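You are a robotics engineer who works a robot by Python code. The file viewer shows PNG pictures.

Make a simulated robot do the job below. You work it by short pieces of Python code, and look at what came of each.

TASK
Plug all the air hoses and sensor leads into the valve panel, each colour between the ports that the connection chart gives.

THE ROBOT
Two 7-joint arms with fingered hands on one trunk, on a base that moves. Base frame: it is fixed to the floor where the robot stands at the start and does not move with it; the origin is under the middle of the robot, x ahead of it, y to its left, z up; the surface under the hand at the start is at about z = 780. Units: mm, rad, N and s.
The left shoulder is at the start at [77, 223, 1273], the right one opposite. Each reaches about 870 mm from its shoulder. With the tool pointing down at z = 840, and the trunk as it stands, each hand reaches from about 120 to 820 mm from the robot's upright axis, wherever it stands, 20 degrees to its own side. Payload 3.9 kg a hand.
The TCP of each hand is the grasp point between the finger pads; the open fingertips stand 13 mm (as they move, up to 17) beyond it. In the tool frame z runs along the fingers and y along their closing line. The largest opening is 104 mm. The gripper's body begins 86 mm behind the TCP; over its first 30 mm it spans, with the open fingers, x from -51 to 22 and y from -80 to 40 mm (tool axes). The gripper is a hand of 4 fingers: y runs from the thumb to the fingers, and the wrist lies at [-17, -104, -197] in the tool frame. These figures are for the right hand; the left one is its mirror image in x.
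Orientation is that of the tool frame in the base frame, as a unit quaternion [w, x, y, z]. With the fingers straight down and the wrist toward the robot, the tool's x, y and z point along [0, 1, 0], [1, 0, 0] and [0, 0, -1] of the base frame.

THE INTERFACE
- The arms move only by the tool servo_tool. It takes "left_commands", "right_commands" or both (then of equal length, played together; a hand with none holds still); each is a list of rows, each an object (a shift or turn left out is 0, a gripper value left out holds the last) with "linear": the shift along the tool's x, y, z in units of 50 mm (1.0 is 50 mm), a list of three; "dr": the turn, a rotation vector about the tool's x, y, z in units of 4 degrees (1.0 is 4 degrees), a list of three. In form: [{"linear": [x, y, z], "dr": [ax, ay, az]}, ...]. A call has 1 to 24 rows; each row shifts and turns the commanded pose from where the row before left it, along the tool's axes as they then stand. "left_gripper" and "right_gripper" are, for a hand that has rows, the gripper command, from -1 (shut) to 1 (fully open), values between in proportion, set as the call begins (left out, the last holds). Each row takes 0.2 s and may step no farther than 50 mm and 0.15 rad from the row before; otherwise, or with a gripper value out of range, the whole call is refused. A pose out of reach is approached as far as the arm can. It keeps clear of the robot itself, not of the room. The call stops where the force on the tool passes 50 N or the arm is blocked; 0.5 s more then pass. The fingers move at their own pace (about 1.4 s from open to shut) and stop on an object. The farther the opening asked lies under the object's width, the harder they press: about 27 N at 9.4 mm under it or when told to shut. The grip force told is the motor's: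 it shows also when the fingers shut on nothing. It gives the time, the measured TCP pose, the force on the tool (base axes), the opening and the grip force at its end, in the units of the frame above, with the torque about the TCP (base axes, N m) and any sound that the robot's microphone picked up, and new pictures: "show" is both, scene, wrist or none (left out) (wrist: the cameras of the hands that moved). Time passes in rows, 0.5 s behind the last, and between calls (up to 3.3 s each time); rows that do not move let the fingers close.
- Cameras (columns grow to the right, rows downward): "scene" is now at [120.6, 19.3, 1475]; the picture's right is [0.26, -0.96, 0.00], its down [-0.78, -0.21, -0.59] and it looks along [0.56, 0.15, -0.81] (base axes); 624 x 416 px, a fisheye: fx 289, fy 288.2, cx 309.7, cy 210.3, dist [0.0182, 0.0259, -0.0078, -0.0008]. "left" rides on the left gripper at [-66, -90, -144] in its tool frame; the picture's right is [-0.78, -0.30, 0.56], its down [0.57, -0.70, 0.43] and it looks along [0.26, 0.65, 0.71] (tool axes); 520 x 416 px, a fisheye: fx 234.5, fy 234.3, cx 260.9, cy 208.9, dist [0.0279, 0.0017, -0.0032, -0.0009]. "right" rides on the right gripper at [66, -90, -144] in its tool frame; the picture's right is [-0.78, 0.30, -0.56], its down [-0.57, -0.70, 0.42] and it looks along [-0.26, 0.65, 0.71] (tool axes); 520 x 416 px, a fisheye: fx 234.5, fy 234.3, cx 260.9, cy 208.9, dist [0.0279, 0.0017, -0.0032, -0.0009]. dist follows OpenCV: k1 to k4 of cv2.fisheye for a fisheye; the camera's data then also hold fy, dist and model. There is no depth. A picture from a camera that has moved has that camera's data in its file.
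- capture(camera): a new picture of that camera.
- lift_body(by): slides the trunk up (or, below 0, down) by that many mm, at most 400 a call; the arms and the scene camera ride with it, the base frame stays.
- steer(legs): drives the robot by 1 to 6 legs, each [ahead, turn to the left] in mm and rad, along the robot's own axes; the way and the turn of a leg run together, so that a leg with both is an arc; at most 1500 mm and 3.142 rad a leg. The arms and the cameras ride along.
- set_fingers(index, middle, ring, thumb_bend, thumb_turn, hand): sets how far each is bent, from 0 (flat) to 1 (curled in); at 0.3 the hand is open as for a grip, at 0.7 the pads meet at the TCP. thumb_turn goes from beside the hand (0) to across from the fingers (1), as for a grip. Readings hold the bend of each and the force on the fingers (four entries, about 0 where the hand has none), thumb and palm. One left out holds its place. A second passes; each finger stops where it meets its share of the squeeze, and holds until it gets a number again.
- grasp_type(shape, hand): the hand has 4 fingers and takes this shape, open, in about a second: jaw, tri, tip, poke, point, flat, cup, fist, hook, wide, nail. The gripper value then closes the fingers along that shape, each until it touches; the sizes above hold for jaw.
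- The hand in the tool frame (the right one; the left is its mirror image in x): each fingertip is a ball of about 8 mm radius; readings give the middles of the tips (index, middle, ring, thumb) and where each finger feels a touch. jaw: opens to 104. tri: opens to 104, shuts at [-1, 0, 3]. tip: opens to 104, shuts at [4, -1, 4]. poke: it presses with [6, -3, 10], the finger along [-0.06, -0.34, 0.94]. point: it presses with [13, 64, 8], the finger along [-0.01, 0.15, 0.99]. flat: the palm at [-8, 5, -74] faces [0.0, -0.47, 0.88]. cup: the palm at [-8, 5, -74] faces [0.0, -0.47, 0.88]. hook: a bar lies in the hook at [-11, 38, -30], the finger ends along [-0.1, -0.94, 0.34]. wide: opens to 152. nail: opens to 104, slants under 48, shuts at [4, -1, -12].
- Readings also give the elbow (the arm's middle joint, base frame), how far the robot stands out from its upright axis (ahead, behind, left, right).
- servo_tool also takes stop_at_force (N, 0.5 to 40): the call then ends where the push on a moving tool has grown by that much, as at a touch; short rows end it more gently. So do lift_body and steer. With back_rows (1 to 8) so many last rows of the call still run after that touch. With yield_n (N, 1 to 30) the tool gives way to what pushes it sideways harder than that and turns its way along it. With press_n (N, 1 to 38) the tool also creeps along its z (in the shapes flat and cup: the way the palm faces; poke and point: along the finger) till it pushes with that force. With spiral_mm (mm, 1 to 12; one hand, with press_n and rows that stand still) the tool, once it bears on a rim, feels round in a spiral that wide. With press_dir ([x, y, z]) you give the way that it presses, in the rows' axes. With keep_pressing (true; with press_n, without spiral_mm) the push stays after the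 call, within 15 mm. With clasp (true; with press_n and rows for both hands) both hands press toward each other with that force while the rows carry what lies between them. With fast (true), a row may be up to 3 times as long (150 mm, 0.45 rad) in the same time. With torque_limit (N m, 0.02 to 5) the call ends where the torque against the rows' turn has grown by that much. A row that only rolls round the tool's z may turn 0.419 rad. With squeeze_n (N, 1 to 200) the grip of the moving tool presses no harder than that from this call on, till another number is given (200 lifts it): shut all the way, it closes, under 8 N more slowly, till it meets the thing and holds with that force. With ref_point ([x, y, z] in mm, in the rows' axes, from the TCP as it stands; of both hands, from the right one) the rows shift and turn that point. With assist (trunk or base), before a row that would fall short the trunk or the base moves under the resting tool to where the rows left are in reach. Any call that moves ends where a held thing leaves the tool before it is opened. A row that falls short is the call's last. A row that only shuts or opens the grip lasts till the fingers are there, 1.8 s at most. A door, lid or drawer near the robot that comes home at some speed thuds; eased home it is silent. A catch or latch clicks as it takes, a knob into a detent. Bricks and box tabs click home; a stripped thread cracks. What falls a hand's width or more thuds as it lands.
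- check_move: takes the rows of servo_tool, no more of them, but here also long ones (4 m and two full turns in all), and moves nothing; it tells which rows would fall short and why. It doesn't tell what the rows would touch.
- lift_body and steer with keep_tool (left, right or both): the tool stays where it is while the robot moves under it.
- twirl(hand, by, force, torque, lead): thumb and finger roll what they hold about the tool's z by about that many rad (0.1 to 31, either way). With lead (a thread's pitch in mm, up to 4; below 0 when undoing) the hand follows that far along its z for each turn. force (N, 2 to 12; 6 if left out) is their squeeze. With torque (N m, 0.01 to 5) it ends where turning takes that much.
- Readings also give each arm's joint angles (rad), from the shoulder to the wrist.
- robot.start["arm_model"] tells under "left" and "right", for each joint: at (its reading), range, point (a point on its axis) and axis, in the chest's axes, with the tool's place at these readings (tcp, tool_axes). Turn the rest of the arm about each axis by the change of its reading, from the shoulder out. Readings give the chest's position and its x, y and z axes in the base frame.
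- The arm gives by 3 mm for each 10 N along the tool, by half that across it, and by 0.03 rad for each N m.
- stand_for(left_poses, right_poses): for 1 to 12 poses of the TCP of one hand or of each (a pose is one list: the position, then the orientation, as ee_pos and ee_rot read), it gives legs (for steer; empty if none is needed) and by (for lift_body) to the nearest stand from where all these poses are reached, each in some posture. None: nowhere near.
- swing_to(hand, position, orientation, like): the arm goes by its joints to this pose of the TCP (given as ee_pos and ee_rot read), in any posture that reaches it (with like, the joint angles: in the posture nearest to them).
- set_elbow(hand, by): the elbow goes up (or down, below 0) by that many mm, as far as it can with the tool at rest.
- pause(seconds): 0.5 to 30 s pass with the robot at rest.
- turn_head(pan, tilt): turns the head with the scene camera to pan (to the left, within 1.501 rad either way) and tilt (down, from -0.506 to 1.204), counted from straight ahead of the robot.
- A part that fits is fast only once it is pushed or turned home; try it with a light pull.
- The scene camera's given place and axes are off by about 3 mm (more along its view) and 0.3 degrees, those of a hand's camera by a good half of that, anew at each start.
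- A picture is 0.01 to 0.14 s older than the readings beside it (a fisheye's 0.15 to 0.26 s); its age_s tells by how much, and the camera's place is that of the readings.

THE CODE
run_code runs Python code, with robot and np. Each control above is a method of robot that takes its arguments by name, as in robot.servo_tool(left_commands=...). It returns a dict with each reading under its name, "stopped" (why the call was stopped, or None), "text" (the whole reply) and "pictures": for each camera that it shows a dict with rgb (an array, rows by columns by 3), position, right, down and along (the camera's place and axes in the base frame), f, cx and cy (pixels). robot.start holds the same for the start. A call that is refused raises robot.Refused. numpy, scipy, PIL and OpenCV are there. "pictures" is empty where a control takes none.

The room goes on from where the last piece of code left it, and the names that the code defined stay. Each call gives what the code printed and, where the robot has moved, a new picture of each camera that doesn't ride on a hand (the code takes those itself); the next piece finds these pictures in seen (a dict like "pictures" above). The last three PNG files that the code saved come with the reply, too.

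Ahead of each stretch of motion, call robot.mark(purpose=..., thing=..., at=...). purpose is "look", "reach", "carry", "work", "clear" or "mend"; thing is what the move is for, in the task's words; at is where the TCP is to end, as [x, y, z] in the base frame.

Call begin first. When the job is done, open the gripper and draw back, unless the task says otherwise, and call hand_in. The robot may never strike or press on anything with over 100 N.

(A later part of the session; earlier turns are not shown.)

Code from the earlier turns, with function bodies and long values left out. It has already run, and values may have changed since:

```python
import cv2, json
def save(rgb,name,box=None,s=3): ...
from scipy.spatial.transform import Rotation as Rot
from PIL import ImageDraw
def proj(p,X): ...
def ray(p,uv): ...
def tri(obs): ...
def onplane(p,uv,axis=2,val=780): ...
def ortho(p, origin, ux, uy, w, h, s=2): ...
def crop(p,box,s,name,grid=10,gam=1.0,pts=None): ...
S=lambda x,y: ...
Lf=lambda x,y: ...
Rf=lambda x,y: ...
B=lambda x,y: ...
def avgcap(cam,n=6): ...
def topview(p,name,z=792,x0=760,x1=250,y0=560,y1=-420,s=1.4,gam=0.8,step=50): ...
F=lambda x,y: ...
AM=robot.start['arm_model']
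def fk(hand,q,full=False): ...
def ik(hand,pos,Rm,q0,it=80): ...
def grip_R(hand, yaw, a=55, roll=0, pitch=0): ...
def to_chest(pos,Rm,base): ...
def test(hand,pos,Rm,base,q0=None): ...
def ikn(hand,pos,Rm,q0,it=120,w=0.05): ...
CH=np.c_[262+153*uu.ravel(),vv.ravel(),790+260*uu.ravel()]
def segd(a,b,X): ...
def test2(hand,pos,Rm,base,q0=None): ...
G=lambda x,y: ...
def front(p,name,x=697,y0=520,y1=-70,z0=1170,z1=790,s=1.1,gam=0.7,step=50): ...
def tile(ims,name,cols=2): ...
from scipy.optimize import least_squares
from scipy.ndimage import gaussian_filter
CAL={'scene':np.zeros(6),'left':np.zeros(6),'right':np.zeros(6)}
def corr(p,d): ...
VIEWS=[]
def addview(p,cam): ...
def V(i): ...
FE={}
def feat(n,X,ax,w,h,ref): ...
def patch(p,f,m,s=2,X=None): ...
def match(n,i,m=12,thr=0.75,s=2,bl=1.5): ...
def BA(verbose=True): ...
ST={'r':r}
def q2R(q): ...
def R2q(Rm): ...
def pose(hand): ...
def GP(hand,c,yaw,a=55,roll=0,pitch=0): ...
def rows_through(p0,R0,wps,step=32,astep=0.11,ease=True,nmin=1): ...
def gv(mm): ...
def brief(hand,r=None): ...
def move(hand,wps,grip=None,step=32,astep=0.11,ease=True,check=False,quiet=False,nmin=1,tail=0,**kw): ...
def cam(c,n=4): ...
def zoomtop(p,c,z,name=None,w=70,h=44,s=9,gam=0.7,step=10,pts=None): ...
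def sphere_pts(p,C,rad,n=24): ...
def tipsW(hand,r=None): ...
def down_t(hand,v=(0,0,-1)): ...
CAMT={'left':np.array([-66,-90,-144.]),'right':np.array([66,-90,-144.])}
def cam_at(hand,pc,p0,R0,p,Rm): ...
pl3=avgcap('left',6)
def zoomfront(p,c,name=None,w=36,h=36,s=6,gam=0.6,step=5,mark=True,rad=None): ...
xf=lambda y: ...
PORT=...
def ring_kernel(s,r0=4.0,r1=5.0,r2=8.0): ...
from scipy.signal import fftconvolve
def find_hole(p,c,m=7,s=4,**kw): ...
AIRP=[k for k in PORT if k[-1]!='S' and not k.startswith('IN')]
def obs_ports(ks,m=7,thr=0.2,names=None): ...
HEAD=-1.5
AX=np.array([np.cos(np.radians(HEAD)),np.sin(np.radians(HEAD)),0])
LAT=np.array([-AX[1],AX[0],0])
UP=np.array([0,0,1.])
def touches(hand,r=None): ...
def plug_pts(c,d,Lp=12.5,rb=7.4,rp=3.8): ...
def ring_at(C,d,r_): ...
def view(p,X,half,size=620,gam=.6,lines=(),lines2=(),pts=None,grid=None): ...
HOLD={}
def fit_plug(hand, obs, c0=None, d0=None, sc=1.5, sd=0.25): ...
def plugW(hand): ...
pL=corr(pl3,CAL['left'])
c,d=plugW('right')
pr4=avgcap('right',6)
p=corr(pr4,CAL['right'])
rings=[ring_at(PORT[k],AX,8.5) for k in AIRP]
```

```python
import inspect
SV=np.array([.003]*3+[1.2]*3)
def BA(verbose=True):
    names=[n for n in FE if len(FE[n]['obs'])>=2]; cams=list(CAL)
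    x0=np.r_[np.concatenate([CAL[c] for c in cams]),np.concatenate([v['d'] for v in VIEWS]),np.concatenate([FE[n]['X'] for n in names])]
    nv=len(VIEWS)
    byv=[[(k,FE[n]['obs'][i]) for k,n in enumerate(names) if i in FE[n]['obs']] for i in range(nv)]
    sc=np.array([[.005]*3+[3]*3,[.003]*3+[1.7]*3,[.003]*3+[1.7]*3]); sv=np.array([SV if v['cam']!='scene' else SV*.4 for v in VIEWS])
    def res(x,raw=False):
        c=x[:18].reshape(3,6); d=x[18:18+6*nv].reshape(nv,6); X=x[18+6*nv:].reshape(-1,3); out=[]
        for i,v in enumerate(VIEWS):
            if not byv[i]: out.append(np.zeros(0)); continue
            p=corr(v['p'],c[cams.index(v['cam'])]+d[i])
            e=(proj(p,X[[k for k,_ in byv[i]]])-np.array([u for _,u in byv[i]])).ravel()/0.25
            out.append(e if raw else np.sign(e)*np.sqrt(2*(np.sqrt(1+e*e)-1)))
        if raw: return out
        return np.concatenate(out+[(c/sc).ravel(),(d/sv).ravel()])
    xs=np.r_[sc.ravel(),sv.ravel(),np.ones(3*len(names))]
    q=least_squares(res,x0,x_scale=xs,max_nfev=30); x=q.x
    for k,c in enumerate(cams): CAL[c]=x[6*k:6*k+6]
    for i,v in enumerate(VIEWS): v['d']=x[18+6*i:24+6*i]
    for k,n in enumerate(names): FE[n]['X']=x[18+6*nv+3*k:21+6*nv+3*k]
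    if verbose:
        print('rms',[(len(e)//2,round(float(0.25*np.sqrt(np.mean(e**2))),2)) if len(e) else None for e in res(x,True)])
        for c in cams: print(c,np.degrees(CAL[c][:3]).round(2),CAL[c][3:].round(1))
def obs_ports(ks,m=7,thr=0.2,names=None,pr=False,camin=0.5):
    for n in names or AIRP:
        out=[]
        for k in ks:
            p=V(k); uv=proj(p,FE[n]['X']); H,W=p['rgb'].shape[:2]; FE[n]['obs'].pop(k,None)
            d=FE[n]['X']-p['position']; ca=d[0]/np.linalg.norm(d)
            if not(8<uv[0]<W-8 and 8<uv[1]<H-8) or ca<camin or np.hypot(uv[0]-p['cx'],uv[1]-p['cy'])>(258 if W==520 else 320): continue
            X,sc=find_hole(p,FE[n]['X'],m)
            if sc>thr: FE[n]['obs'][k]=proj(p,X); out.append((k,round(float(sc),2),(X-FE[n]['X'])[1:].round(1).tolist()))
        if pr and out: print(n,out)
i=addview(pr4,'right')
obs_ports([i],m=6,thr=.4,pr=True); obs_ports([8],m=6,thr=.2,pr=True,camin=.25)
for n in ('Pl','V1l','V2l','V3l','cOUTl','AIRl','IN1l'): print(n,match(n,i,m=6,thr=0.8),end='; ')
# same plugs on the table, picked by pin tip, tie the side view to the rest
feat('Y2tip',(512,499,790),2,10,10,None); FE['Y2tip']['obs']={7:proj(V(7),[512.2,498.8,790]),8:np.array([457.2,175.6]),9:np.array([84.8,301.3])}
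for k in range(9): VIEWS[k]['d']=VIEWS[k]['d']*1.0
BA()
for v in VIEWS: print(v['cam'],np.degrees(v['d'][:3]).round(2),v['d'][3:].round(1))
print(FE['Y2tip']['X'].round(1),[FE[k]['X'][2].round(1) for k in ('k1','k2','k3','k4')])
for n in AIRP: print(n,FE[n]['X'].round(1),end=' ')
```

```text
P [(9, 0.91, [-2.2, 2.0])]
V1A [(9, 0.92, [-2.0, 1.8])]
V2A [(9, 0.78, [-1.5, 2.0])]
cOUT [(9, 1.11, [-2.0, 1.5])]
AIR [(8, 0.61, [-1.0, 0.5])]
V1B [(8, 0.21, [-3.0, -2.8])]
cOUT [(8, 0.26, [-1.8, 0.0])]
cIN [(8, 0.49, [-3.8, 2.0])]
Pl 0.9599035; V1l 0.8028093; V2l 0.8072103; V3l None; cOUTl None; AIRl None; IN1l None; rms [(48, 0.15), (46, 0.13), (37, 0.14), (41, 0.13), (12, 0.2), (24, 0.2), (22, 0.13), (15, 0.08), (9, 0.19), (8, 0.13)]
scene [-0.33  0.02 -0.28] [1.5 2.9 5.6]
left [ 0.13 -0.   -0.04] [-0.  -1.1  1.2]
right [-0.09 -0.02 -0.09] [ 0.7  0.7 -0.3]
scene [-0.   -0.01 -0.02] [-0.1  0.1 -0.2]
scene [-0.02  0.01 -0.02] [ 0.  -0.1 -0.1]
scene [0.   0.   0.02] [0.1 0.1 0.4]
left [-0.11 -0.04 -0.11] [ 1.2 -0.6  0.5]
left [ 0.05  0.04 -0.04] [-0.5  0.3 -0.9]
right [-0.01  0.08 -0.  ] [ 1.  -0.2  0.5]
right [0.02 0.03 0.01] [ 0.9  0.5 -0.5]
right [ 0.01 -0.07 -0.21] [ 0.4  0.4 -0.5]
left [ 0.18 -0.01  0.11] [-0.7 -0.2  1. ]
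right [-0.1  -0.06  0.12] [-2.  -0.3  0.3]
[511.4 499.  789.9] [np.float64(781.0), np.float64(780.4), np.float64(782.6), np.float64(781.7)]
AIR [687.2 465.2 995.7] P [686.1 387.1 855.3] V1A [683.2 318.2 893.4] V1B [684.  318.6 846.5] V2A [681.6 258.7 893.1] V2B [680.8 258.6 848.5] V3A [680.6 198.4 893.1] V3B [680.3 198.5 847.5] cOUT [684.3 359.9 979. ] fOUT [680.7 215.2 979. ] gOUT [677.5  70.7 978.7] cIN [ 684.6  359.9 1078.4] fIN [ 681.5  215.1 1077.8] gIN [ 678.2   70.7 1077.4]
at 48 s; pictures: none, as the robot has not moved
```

```python
for n in AIRP: PORT[n]=FE[n]['X'].copy()
PORT['V2B'][[0,2]]=[681.8,847.2]; PORT['V1B'][[0,2]]=[683.3,847.2]
for k in ('IN1','IN2','IN3','cS','fS','gS'): PORT[k][0]=680.6+0.025*(PORT[k][1]-200)
pL=V(8); p=V(9)
def HP(hand,tip,roll,yaw=None,pitch=0,Ls=24.5):
    # tool pose that puts the held pin's tip at 'tip', plug heading yaw, nose up by pitch
    c,d=HOLD[hand]; y=np.array([0,1.,0]); y=y-d*(y@d); y/=np.linalg.norm(y); Ft=np.c_[d,y,np.cross(d,y)]
    sg=-1 if hand=='right' else 1; W=np.c_[[1,0,0],[0,sg,0],[0,0,sg]]
    Rm=Rot.from_euler('ZYX',[HEAD if yaw is None else yaw,-pitch,roll],degrees=True).as_matrix()@W@Ft.T
    return np.array(tip,float)-Rm@(c+Ls*d),Rm
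fit_plug('right',[(corr(pr4,CAL['right']),24.5,(224.2,227.3),.4),(corr(pr4,CAL['right']),12,(239.3,238.7),.5),(corr(pr4,CAL['right']),-12,(264.5,257.5),.7)],d0=np.array([.9,.24,.35]),sd=.1)
X,e=tri([(p,(224.2,227.3)),(pL,(366.2,143))]); print(X,e)
Xc,e=tri([(p,(252,248.2)),(pL,(367,136.5))]); print(Xc,e, np.degrees(np.arcsin((X-Xc)[2]/np.linalg.norm(X-Xc))),np.linalg.norm(X-Xc))
def simarm(hand,path,pr=True):
    r=ST['r']; q=np.array(r[hand+'_joint angles']); cp=np.array(r['chest position']); Rb=np.array(r['chest axes']).T; out=[]
    rg=np.array(AM[hand]['range'])
    for pos,Rm in path:
        q,e,P=ik(hand,Rb.T@(pos-cp),Rb.T@Rm,q); Pw=P@Rb.T+cp
        cl=min(segd(Pw[2],Pw[3],CH)-55,segd(Pw[3],Pw[5],CH)-50)
        out.append((e,cl,np.min(np.minimum(q-rg[:,0],rg[:,1]-q))))
    o=np.array(out)
    if pr: print('  sim: maxerr %.3f minchart %.0f endchart %.0f margin %.2f'%(o[:,0].max(),o[:,1].min(),o[-1,1],o[:,2].min()),'q',q.round(2),'elb',Pw[3].round(),'wrist',Pw[5].round())
    return o
for roll in (-10,0,20,45):
    T=HP('right',PORT['IN3']-35*AX,roll); print(roll,'cam',(T[0]+T[1]@CAMT['right']+47*AX).round())
    mid=HP('right',[625,230,900],roll*.5,yaw=35)
    path=move('right',[mid,T],check=True); simarm('right',path)
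```

```text
c_tool [  9.4  -4.3 -11.1] d_tool [0.934 0.233 0.273] a 74.2 kappa -14.0 | world c [602.7 390.5 833.8] yaw 78.1 pitch-up 5.1 res [-0.1, -0.5, 0.7, 0.3, -0.1, -0.8, 0.0, 0.8, 0.6, -1.9, -1.5, 1.5, 0.9]
[606.37515867 416.76815567 835.27085097] [[-0.6, 0.9], [-0.6, -0.0]]
[602.82707626 392.4745168  831.70802948] [[-0.0, 0.0], [-0.0, -0.0]] 8.256953398047683 24.808536338240984
-10 cam [662. 104. 994.]
17 every row is in reach
right fingertips at the last pose, as now bent (base frame): [[619.0, -19.0, 870.0], [587.0, -7.0, 906.0], [567.0, -10.0, 908.0], [616.0, 7.0, 867.0]]
  sim: maxerr 0.000 minchart 59 endchart 59 margin 0.60 q [ 0.58  1.09 -1.16  1.59  0.29 -1.36  2.4 ] elb [ 232.  -33. 1161.] wrist [ 520.  105. 1022.]
0 cam [ 662.   81. 1011.]
16 every row is in reach
right fingertips at the last pose, as now bent (base frame): [[619.0, -19.0, 867.0], [586.0, -14.0, 905.0], [567.0, -17.0, 906.0], [616.0, 7.0, 869.0]]
  sim: maxerr 0.000 minchart 48 endchart 48 margin 0.60 q [ 0.57  1.17 -1.13  1.63  0.44 -1.22  2.4 ] elb [ 223.  -45. 1178.] wrist [ 520.   77. 1039.]
20 cam [ 660.   26. 1033.]
16 every row is in reach
right fingertips at the last pose, as now bent (base frame): [[619.0, -19.0, 863.0], [586.0, -27.0, 900.0], [566.0, -30.0, 900.0], [616.0, 5.0, 873.0]]
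  sim: maxerr 0.000 minchart 21 endchart 21 margin 0.61 q [ 0.57  1.29 -1.1   1.63  0.8  -0.91  2.31] elb [ 209.  -61. 1206.] wrist [ 518.   14. 1056.]
45 cam [ 659.  -46. 1031.]
17 every row is in reach
right fingertips at the last pose, as now bent (base frame): [[619.0, -16.0, 858.0], [586.0, -38.0, 888.0], [566.0, -42.0, 886.0], [616.0, 2.0, 877.0]]
  sim: maxerr 0.000 minchart -3 endchart -3 margin 0.64 q [ 0.62  1.33 -1.11  1.49  1.52 -0.65  1.85] elb [ 210.  -64. 1221.] wrist [ 516.  -67. 1045.]
at 48 s; pictures: scene
```

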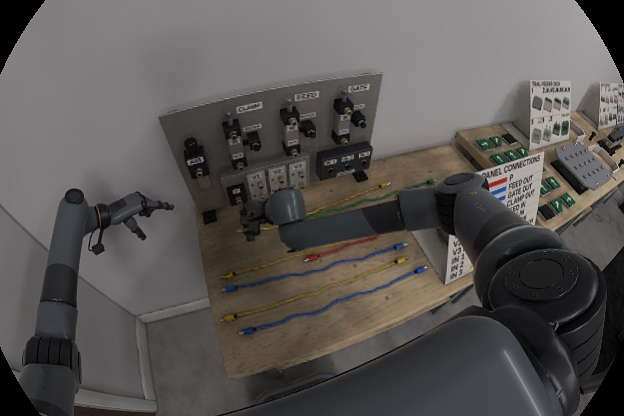

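```python
robot.mark(purpose='carry',thing='yellow sensor lead, to IN 3',at=[664,-7,858])
T=HP('right',PORT['IN3']-35*AX,-10); mid=HP('right',[625,230,895],-5,yaw=35)
r=move('right',[mid,T],step=26,astep=.09)
pr5=avgcap('right',6); p=corr(pr5,CAL['right']); pL=corr(avgcap('left',6),CAL['left']+VIEWS[8]['d']); pS=cam('scene')
c,d=plugW('right')
crop(p,(0,0,520,416),2.2,'a.png',grid=50,gam=.6)
tile([view(p,c+20*d,60,lines=plug_pts(c,d),gam=.5),view(pL,c+20*d,25,lines=plug_pts(c,d))],'b.png')
topview(pS,'c.png',z=786,x0=720,x1=300,y0=550,y1=-300,s=1.5)
```

```text
t 52.3 stop None | pinch [611.7  -9.  865.5] F [-0.4, 0.2, -0.6] T [-0.01, 0.01, 0.01] w 11.7 gf 6.4
   tips [8.1, 8.5, -12.6] [11.4, -17.0, -12.8] ff [6.7, 0.0, 0.1, 0.1, 6.6, 0.1] q [0.59, 1.1, -1.17, 1.59, 0.3, -1.35, 2.41] elb [232.1, -37.0, 1162.5]
   > right_touch: [[9.8, 3.9, -11.3], -, -, [9.6, -11.0, -13.6]]
   > right joints allow a turn about the tool's z of: [1.745, -6.283]
   err [-0.2 -0.4 -3. ] [ 0.2 -0.1  0.3]
at 52 s; pictures: scene, a.png, b.png, c.png
```

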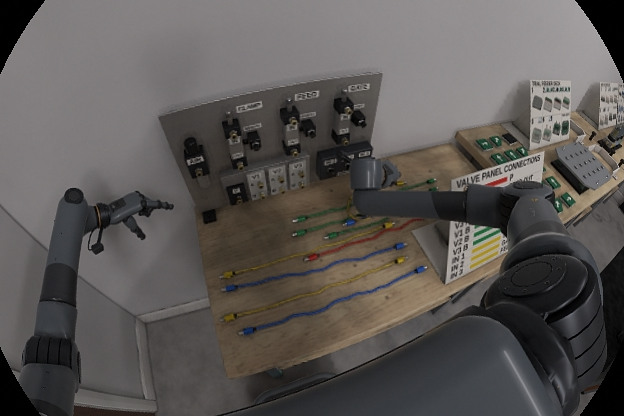

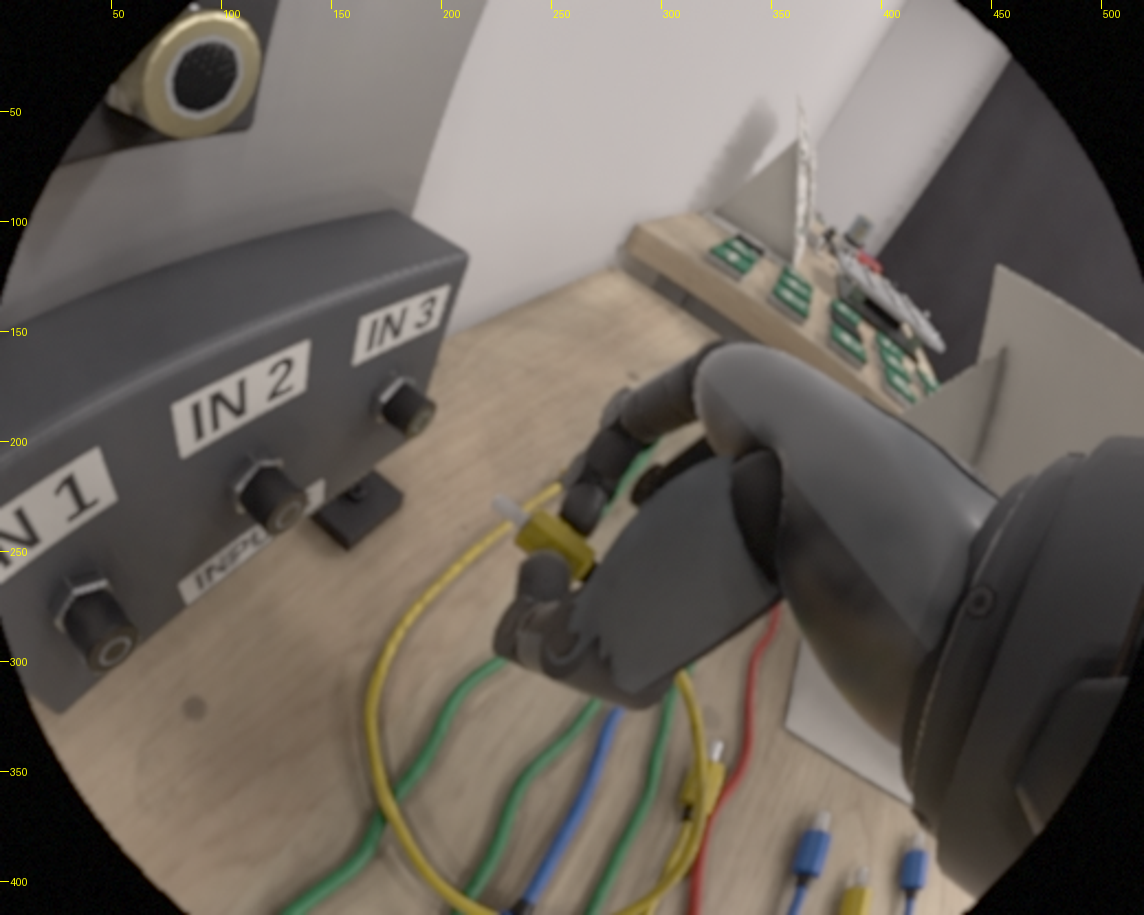

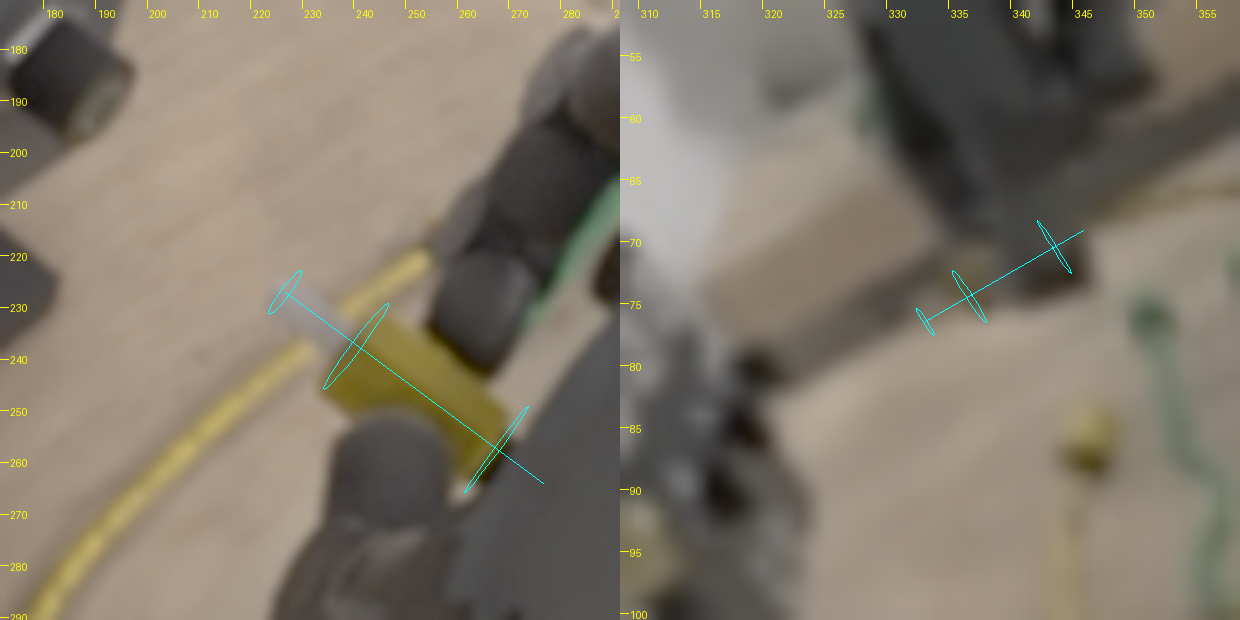

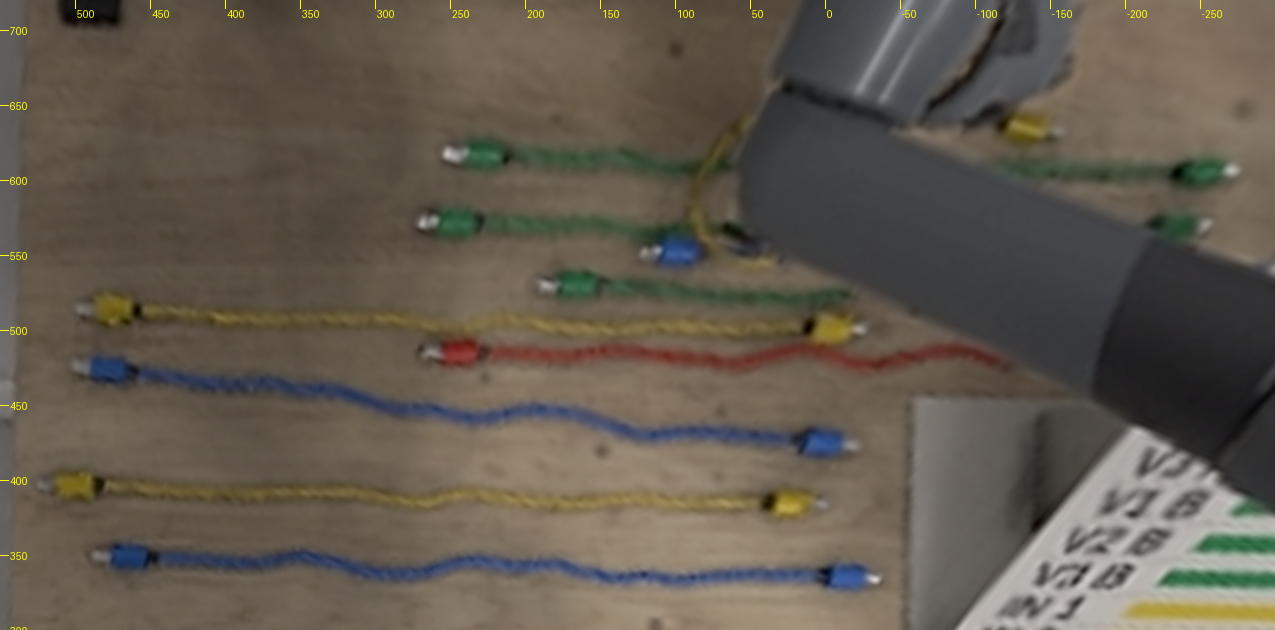

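```python
p0,R0=pose('right'); print(R0.T@(pr5['position']-p0),R0.T@pr5['along'],R0.T@pr5['right'])
i=addview(pr5,'right')
obs_ports([i],m=6,thr=.4,pr=True,names=['gOUT'],camin=.3)
for n in ('IN1l','IN2l','IN3l','k1'): print(n,match(n,i,m=7,thr=0.7),end='; ')
BA(); print(np.degrees(VIEWS[i]['d'][:3]).round(2),VIEWS[i]['d'][3:].round(1))
tile([zoomfront(V(k),PORT[n],gam=.45) for n in ('IN1','IN2','IN3') for k in (10,7,2,0,1,3)]+[zoomfront(V(k),PORT[n],gam=.45) for n in ('cS','fS','gS') for k in (6,5,2,0,1,3)],'a.png',6)
```

```text
[  66.17811126  -89.97719957 -143.10363779] [-0.26549865  0.64843914  0.71343073] [-0.77507418  0.29663992 -0.55797942]
gOUT [(10, 1.45, [0.8, -0.5])]
IN1l None; IN2l 0.94580054; IN3l 0.9383134; k1 0.85178745; rms [(48, 0.15), (46, 0.13), (37, 0.14), (41, 0.13), (12, 0.2), (24, 0.2), (22, 0.13), (15, 0.08), (9, 0.18), (8, 0.13), (4, 0.03)]
scene [-0.33 -0.   -0.28] [1.4 3.  5.8]
left [ 0.11  0.   -0.04] [-0.1 -1.   1.3]
right [-0.09 -0.04 -0.07] [ 0.4  0.4 -0.1]
[ 0.02 -0.03  0.1 ] [-0.1 -0.7  0.5]
at 52 s; pictures: a.png
```

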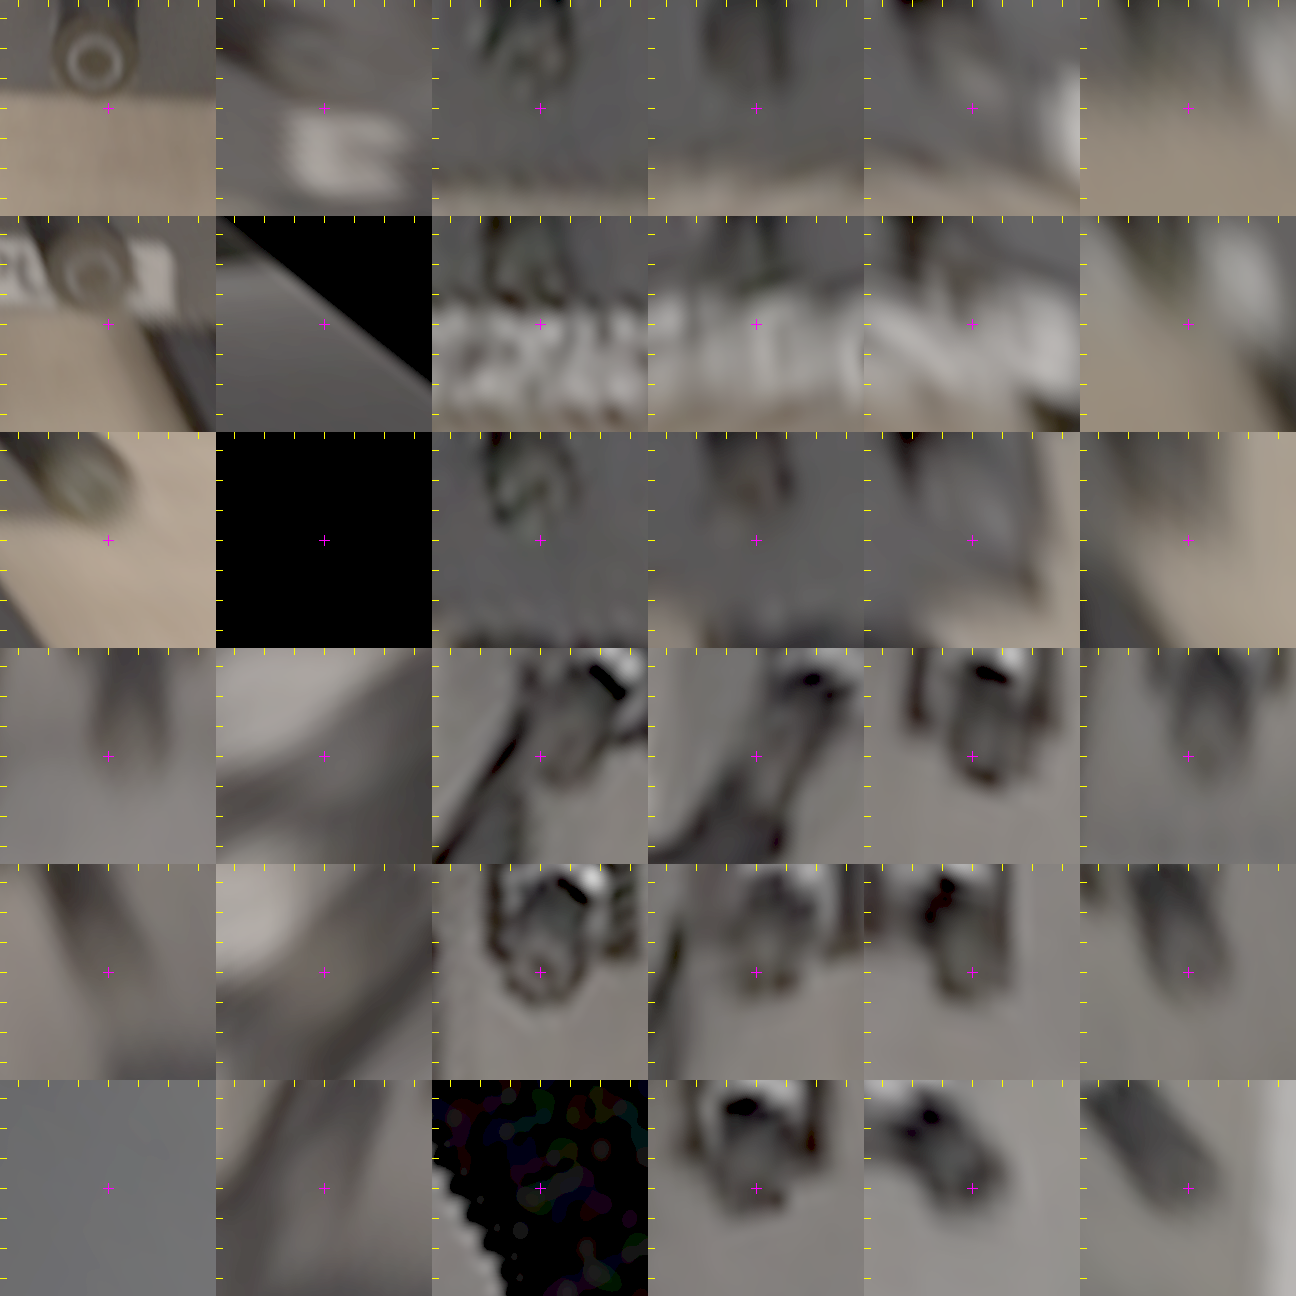

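```python
xm=lambda y:680.6+0.025*(y-200)
for n,y in (('IN1',106.2),('IN2',50.4),('IN3',-4.5)): PORT[n]=np.array([xm(y),y,876.7])
p=V(10)
def sock(n,ro=7.1,ri=4.0,L=12): return [ring_at(PORT[n],AX,ro),ring_at(PORT[n],AX,ri),ring_at(PORT[n]+L*AX,AX,ro)]
tile([view(p,PORT[n]+4*AX,26,size=440,lines=sock(n),gam=.45) for n in ('IN1','IN2','IN3')]+[view(V(8),PORT['IN2'],12,size=440,lines=sock('IN1')[:1]+sock('IN2')[:1]+sock('IN3')[:1],gam=.45),view(V(7),PORT['IN1'],14,size=440,lines=sock('IN1')[:1],gam=.45),view(V(2),PORT['IN2'],22,size=440,lines=sock('IN1')[:1]+sock('IN2')[:1]+sock('IN3')[:1],gam=.45)],'a.png',3)
for n in ('IN1l','IN2l','IN3l'): print(FE[n]['X'].round(1))
```

```text
[694.9 105.2 901.3]
[693.7  48.6 903. ]
[692.6  -6.2 903. ]
at 52 s; pictures: a.png
```

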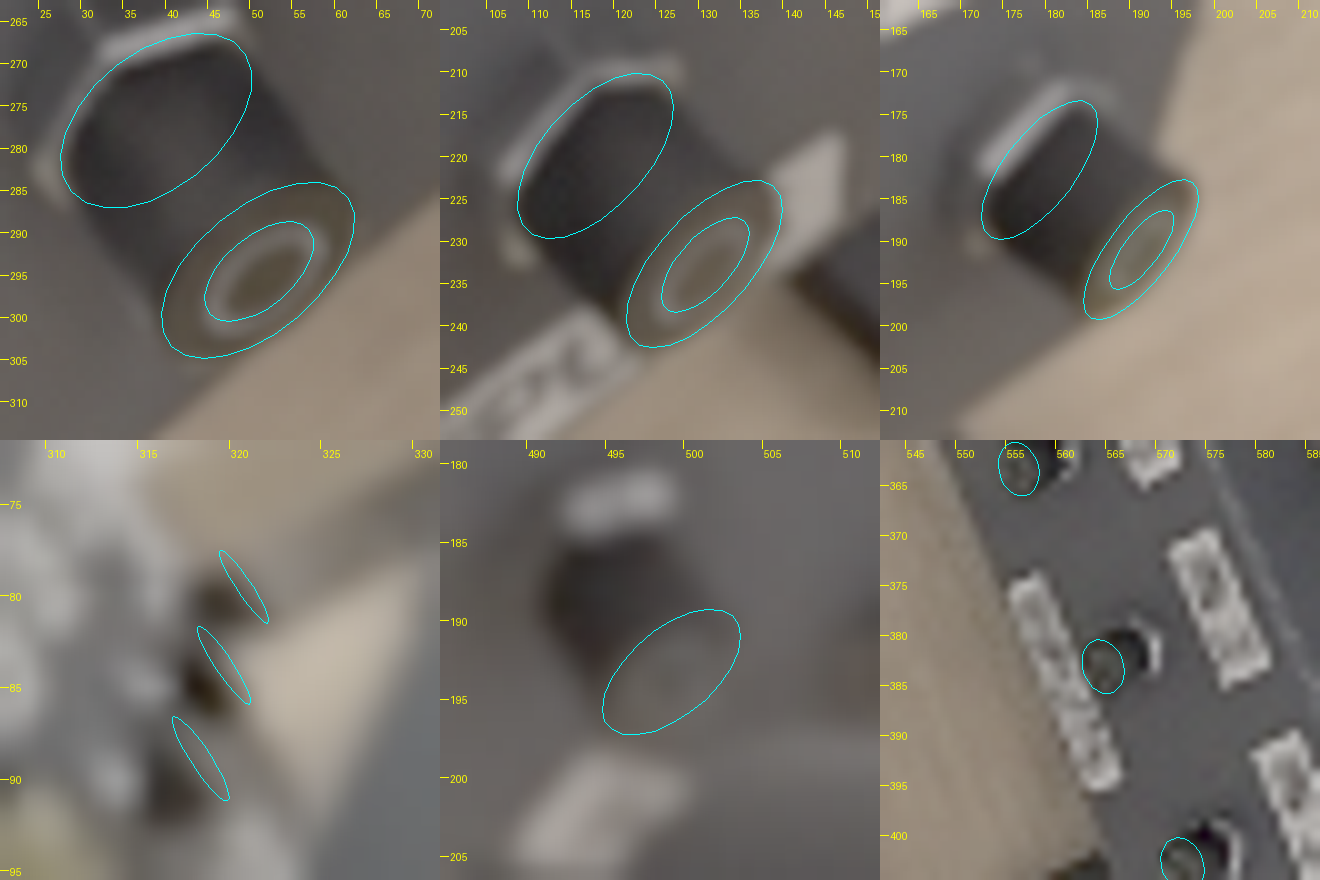

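```python
def orth(M): U,_,Vt=np.linalg.svd(M); return U@Vt
NOM={'right':dict(position=np.array([65.6,-89.7,-143.4]),right=np.array([-.7757,.2962,-.5573]),along=np.array([-.2652,.6485,.7135]))}
NOM['right']['down']=np.cross(NOM['right']['along'],NOM['right']['right'])
m=np.array([-1,1,1.]); NOM['left']=dict(position=NOM['right']['position']*m,right=-NOM['right']['right']*m,down=NOM['right']['down']*m,along=NOM['right']['along']*m)
def camT(hand,p):   # the picture with its camera given in the tool frame
    q=dict(p); q.update(NOM[hand]); return corr(q,CAL[hand])
def true_pose(hand,p):  # from a refined picture
    t=camT(hand,p); Rm=np.c_[p['right'],p['down'],p['along']]@np.c_[t['right'],t['down'],t['along']].T
    return p['position']-Rm@t['position'],Rm
TRUE={}
_pose=lambda hand:(np.array(ST['r'][hand+'_ee_pos'],float),q2R(ST['r'][hand+'_ee_rot']))
def pose(hand):
    t=TRUE.get(hand)
    if t is not None and t[0]==ST['r']['time']: return t[1]
    return _pose(hand)
def settrue(hand,p):
    T=true_pose(hand,p); a=_pose(hand); TRUE[hand]=(ST['r']['time'],T)
    print('true-reading',(T[0]-a[0]).round(1),np.degrees(Rot.from_matrix(T[1]@a[1].T).as_rotvec()).round(2))
settrue('right',V(10))
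p=V(10); c,d=plugW('right')
im1=view(p,c+5*d,32,size=900,gam=.5,pts=[pose('right')[0]+pose('right')[1]@np.array(t) for t in (r['right_fingertips'][0],r['right_fingertips'][3])]); im1.save('a.png')
```

```text
true-reading [ 1.2 -0.3 -0.1] [-0.   -0.05 -0.02]
at 52 s; pictures: a.png
```

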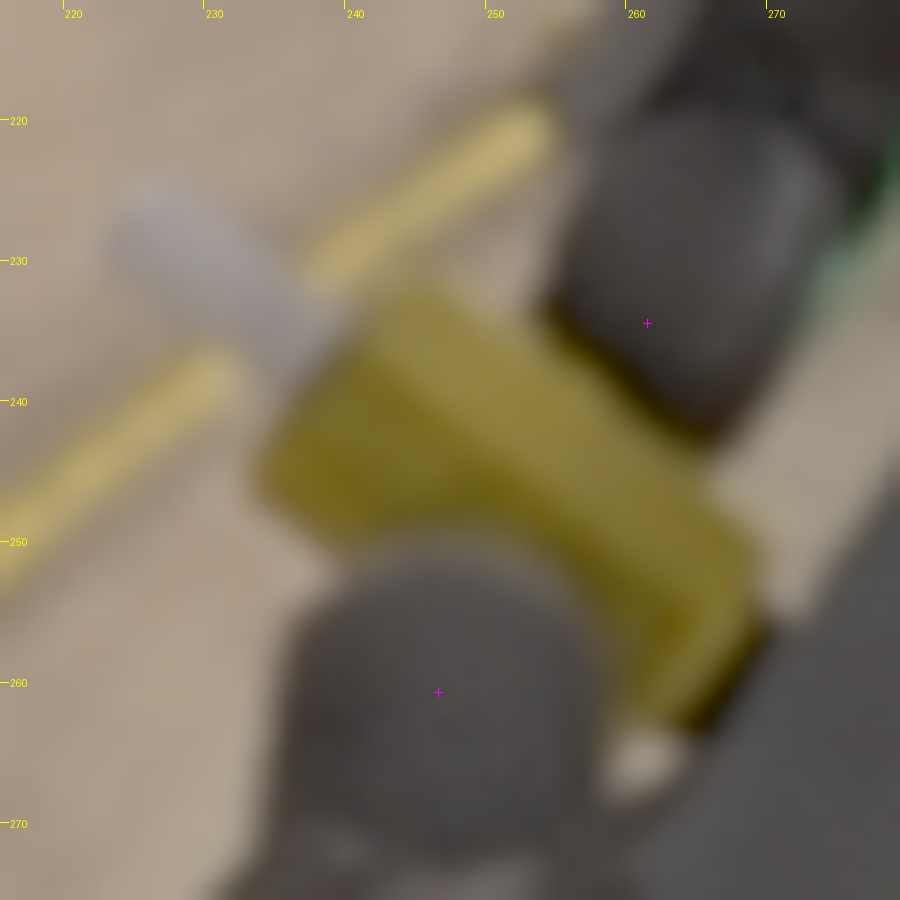

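```python
LS=24.7
fit_plug('right',[(p,LS,(224.6,226.4),.4),(p,11.8,(239.0,238.0),.5),(p,-11.8,(265.3,257.6),.6)],d0=np.array([.935,.245,.25]),sd=.04)
r=move('right',[HP('right',PORT['IN3']-5*AX,-10,Ls=LS)],step=8,astep=.03)
def pnp(p,obs,hand,sg=.25,pr=True):
    X=np.array([o[0] for o in obs]); U=np.array([o[1] for o in obs])
    def res(d):
        e=((proj(corr(p,d),X)-U)/sg).ravel(); return np.r_[np.sign(e)*np.sqrt(2*(np.sqrt(1+e*e)-1)),d/SV]
    q=least_squares(res,np.zeros(6),x_scale=SV); pc=corr(p,q.x)
    if pr: print('pnp n=%d'%len(obs),np.degrees(q.x[:3]).round(2),q.x[3:].round(1),'res',np.abs(proj(pc,X)-U).max(1).round(1))
    return pc
def label_obs(p,names,ref,m=5,thr=.8,s=2,bl=1.0):
    out=[]
    for n in names:
        f=FE[n]; uv=proj(p,f['X']); H,W=p['rgb'].shape[:2]
        if not(12<uv[0]<W-12 and 12<uv[1]<H-12): continue
        k=ref.get(n) if isinstance(ref,dict) else ref
        if k not in f['obs']: continue
        pv=V(k); Xr=onplane(pv,f['obs'][k],f['ax'],f['X'][f['ax']])
        T,ux,uy=patch(pv,f,0,s,Xr); I,_,_=patch(p,f,m,s)
        T=gaussian_filter(T,(bl*s,bl*s,0)); I=gaussian_filter(I,(bl*s,bl*s,0))
        C=cv2.matchTemplate(I,T,cv2.TM_CCOEFF_NORMED); j,k=np.unravel_index(C.argmax(),C.shape)
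        if C.max()<thr or j in(0,C.shape[0]-1) or k in (0,C.shape[1]-1): continue
        dj=(C[j-1,k]-C[j+1,k])/(2*(C[j-1,k]-2*C[j,k]+C[j+1,k])); dk=(C[j,k-1]-C[j,k+1])/(2*(C[j,k-1]-2*C[j,k]+C[j,k+1]))
        out.append((f['X'],proj(p,f['X']+ux*((k+dk)/s-m)+uy*((j+dj)/s-m)),n,round(float(C.max()),2)))
    return out
p=cam('right',6); o=label_obs(p,['IN1l','IN2l','IN3l','k1'],10); print([a[2:] for a in o])
p=pnp(p,o,'right'); settrue('right',p); c,d=plugW('right')
pL=corr(avgcap('left',8),CAL['left']+VIEWS[8]['d'])
tile([view(p,c+20*d,45,lines=plug_pts(c,d),lines2=sock('IN3'),gam=.5),view(pL,c+20*d,16,lines=plug_pts(c,d),lines2=sock('IN3')[:1])],'a.png')
crop(p,(0,0,520,416),2,'b.png',grid=50,gam=.6)
```

```text
c_tool [ 10.6  -4.8 -11.2] d_tool [0.939 0.236 0.25 ] a 75.5 kappa -14.1 | world c [617.9  -5.3 865.3] yaw -1.2 pitch-up 1.5 res [0.2, -1.0, 0.7, 0.1, -0.2, 0.0, 0.0, 0.2, 0.4, -0.2, -0.9, 0.2, 0.2]
t 53.7 stop None | pinch [642.8  -8.8 878.4] F [0.3, 0.3, 0.1] T [-0.01, 0.03, -0.04] w 11.7 gf 6.6
   tips [8.1, 8.5, -12.6] [11.4, -17.0, -12.8] ff [6.8, 0.0, 0.0, 0.1, 6.7, 0.0] q [0.66, 1.03, -1.16, 1.48, 0.34, -1.37, 2.33] elb [251.3, -15.9, 1157.6]
   > right_touch: [[9.6, 3.9, -10.8], -, -, [10.5, -11.5, -13.3]]
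   > right joints allow a turn about the tool's z of: [1.571, -3.142]
   err [ 2.1 -1.1  1.3] [-0.2 -0.2 -0.2]
[]
Traceback (most recent call last):
  File "code42", line 28, in <module>
    p=pnp(p,o,'right'); settrue('right',p); c,d=plugW('right')
  File "code42", line 9, in pnp
    q=least_squares(res,np.zeros(6),x_scale=SV); pc=corr(p,q.x)
  File "code42", line 8, in res
    e=((proj(corr(p,d),X)-U)/sg).ravel(); return np.r_[np.sign(e)*np.sqrt(2*(np.sqrt(1+e*e)-1)),d/SV]
        ~~~~^^^^^^^^^^^^^
  File "code3", line 5, in proj
    X=np.asarray(X,float); d=X-p['position']
                             ~^~~~~~~~~~~~~~
ValueError: operands could not be broadcast together with shapes (0,) (3,)
at 54 s; pictures: scene
```

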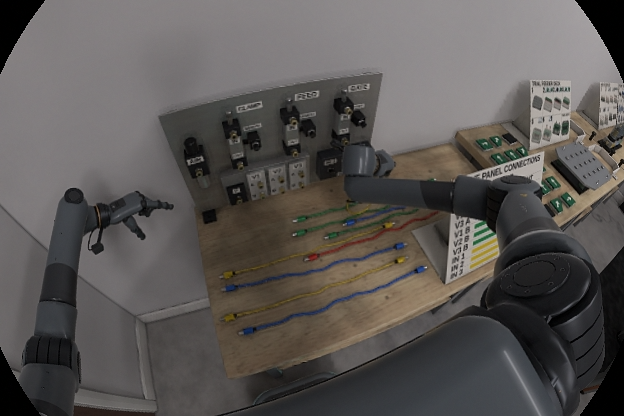

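```python
settrue('right',p); c,d=plugW('right')
pL=corr(avgcap('left',8),CAL['left']+VIEWS[8]['d'])
tile([view(p,c+20*d,45,lines=plug_pts(c,d),lines2=sock('IN3'),gam=.5),view(pL,c+20*d,16,lines=plug_pts(c,d),lines2=sock('IN3')[:1])],'a.png')
view(p,PORT['IN2'],130,size=900,lines2=sock('IN1')+sock('IN2')+sock('IN3'),gam=.5,pts=[FE[k]['X'] for k in ('k1','IN1l','IN2l','IN3l')]).save('b.png')
```

```text
true-reading [ 0.8  0.1 -0.1] [0.02 0.07 0.01]
at 54 s; pictures: a.png, b.png
```

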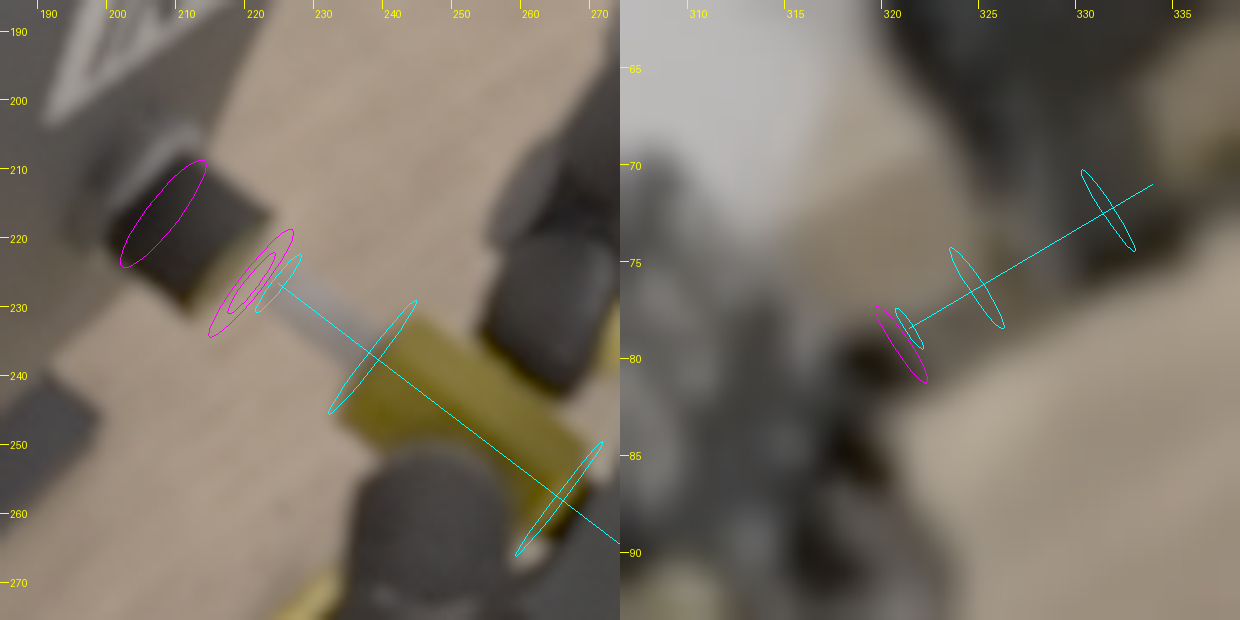

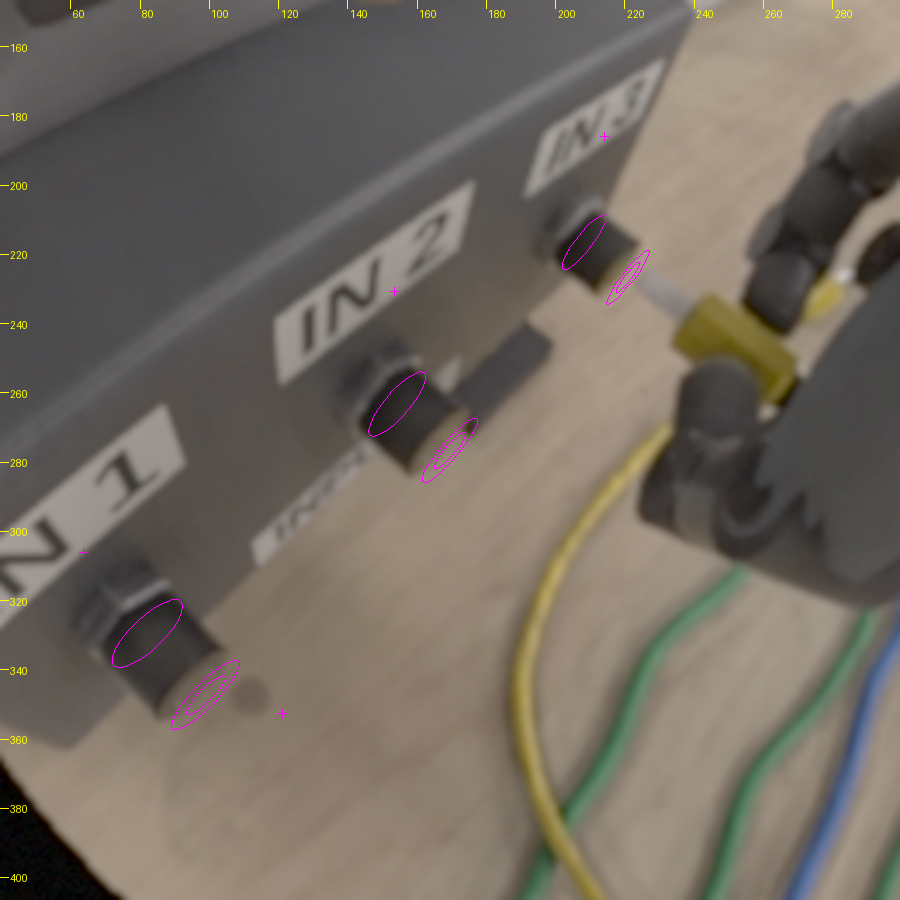

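```python
def rays(p,U):
    a=(U[...,0]-p['cx'])/p['f']; b=(U[...,1]-p['cy'])/p['fy']; td=np.hypot(a,b); k=p['dist']; th=td.copy()
    for _ in range(8):
        th-=(th*(1+k[0]*th**2+k[1]*th**4+k[2]*th**6+k[3]*th**8)-td)/(1+3*k[0]*th**2+5*k[1]*th**4+7*k[2]*th**6+9*k[3]*th**8)
    s=np.sin(th)/np.maximum(td,1e-9)
    return (a*s)[...,None]*p['right']+(b*s)[...,None]*p['down']+np.cos(th)[...,None]*p['along']
def samp(p,U): return cv2.remap(np.asarray(p['rgb'],np.float32),U[...,0].astype(np.float32),U[...,1].astype(np.float32),cv2.INTER_CUBIC)
def img_match(p,pv,X,uvr,ax,w,h,m=9,s=2,bl=1.0):
    nrm=AX if ax==0 else UP; ux=LAT; uy=UP if ax==0 else AX
    d=ray(pv,uvr); Xr=pv['position']+d*((X-pv['position'])@nrm)/(d@nrm)
    cs=proj(p,np.array([X+a*ux*w/2+b*uy*h/2 for a in(-1,1) for b in(-1,1)])); lo=cs.min(0); hi=cs.max(0)
    vv,uu=np.mgrid[lo[1]:hi[1]:1/s,lo[0]:hi[0]:1/s]; U=np.stack([uu,vv],-1); D=rays(p,U)
    W_=p['position']+D*(((X-p['position'])@nrm)/(D@nrm))[...,None]
    H,Wd=p['rgb'].shape[:2]; Ur=proj(pv,W_-X+Xr)
    inside=lambda q,U:(U[...,0]>2)&(U[...,0]<q['rgb'].shape[1]-3)&(U[...,1]>2)&(U[...,1]<q['rgb'].shape[0]-3)&(np.hypot(U[...,0]-q['cx'],U[...,1]-q['cy'])<(262 if q['rgb'].shape[1]==520 else 325))
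    M0=(np.abs((W_-X)@ux)<w/2)&(np.abs((W_-X)@uy)<h/2); M=M0&inside(p,U)&inside(pv,Ur)
    if M.sum()<0.6*M0.sum() or M.sum()<100: return None
    T=gaussian_filter(samp(pv,Ur).mean(-1),bl*s*.7)
    U2=np.stack(np.meshgrid(lo[0]+np.arange(-m*s,U.shape[1]+m*s)/s,lo[1]+np.arange(-m*s,U.shape[0]+m*s)/s),-1)
    I=gaussian_filter(samp(p,U2).mean(-1),bl*s)
    C=cv2.matchTemplate(I.astype(np.float32),T.astype(np.float32),cv2.TM_CCOEFF_NORMED,mask=M.astype(np.float32)); C=np.nan_to_num(C,posinf=0,neginf=0)
    j,k=np.unravel_index(C.argmax(),C.shape)
    if j in(0,C.shape[0]-1) or k in (0,C.shape[1]-1): return None
    dj=(C[j-1,k]-C[j+1,k])/(2*(C[j-1,k]-2*C[j,k]+C[j+1,k])); dk=(C[j,k-1]-C[j,k+1])/(2*(C[j,k-1]-2*C[j,k]+C[j,k+1]))
    return proj(p,X)+np.array([(k+dk)/s-m,(j+dj)/s-m]),float(C.max())
def label_obs(p,names=None,thr=.85,maxd=330,m=9):
    out=[]
    for n,f in FE.items():
        if not(n.endswith('l') or n[0]=='k') or (names and n not in names): continue
        if np.linalg.norm(f['X']-p['position'])>maxd: continue
        uv=proj(p,f['X']); H,W=p['rgb'].shape[:2]
        if not(8<uv[0]<W-8 and 8<uv[1]<H-8): continue
        nrm=AX if f['ax']==0 else UP
        def qual(k):
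            d=f['X']-V(k)['position']; L=np.linalg.norm(d); return np.sqrt(abs(d@nrm)/L)/L
        for k in sorted(f['obs'],key=lambda k:-qual(k))[:3]:
            a=img_match(p,V(k),f['X'],f['obs'][k],f['ax'],f['w']-2,f['h']-2,m)
            if a and a[1]>thr: out.append((f['X'],a[0],n,round(a[1],2))); break
    return out
o=label_obs(p); print([(a[2:],(a[1]-proj(p,a[0])).round(1).tolist()) for a in o])
o+=[(PORT['IN3'],(217.6,223.5)),(PORT['IN2'],(164.3,273.5)),(PORT['IN1'],(94,343.5))]
p=pnp(p,o,'right'); settrue('right',p); c,d=plugW('right')
def report(hand,port):
    c,d=plugW(hand); e=c+LS*d-PORT[port]
    print('tip rel. mouth: along %.1f left %.1f up %.1f | yaw %.1f pitch %.1f'%(e@AX,e@LAT,e[2],np.degrees(np.arctan2(d@LAT,d@AX)),np.degrees(np.arcsin(d[2]))))
report('right','IN3')
tile([view(p,c+20*d,45,lines=plug_pts(c,d),lines2=sock('IN3'),gam=.5),view(p,(PORT['IN2']+PORT['IN1'])/2,65,lines2=sock('IN1')+sock('IN2'),gam=.5)],'a.png')
```

```text
[(('IN1l', 0.86), [-3.4, -3.4]), (('IN2l', 0.97), [-3.2, -3.2]), (('IN3l', 0.94), [-2.3, -2.3]), (('k1', 0.86), [-2.4, -1.5])]
pnp n=7 [-0.08  0.18 -0.03] [ 1.6  1.4 -0.2] res [0.9 0.3 0.7 0.6 0.8 1.9 1.3]
true-reading [-1.9  0.2 -0.1] [-0.02  0.21 -0.12]
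tip rel. mouth: along -4.8 left -1.1 up 1.2 | yaw -0.3 pitch 0.0
at 54 s; pictures: a.png
```

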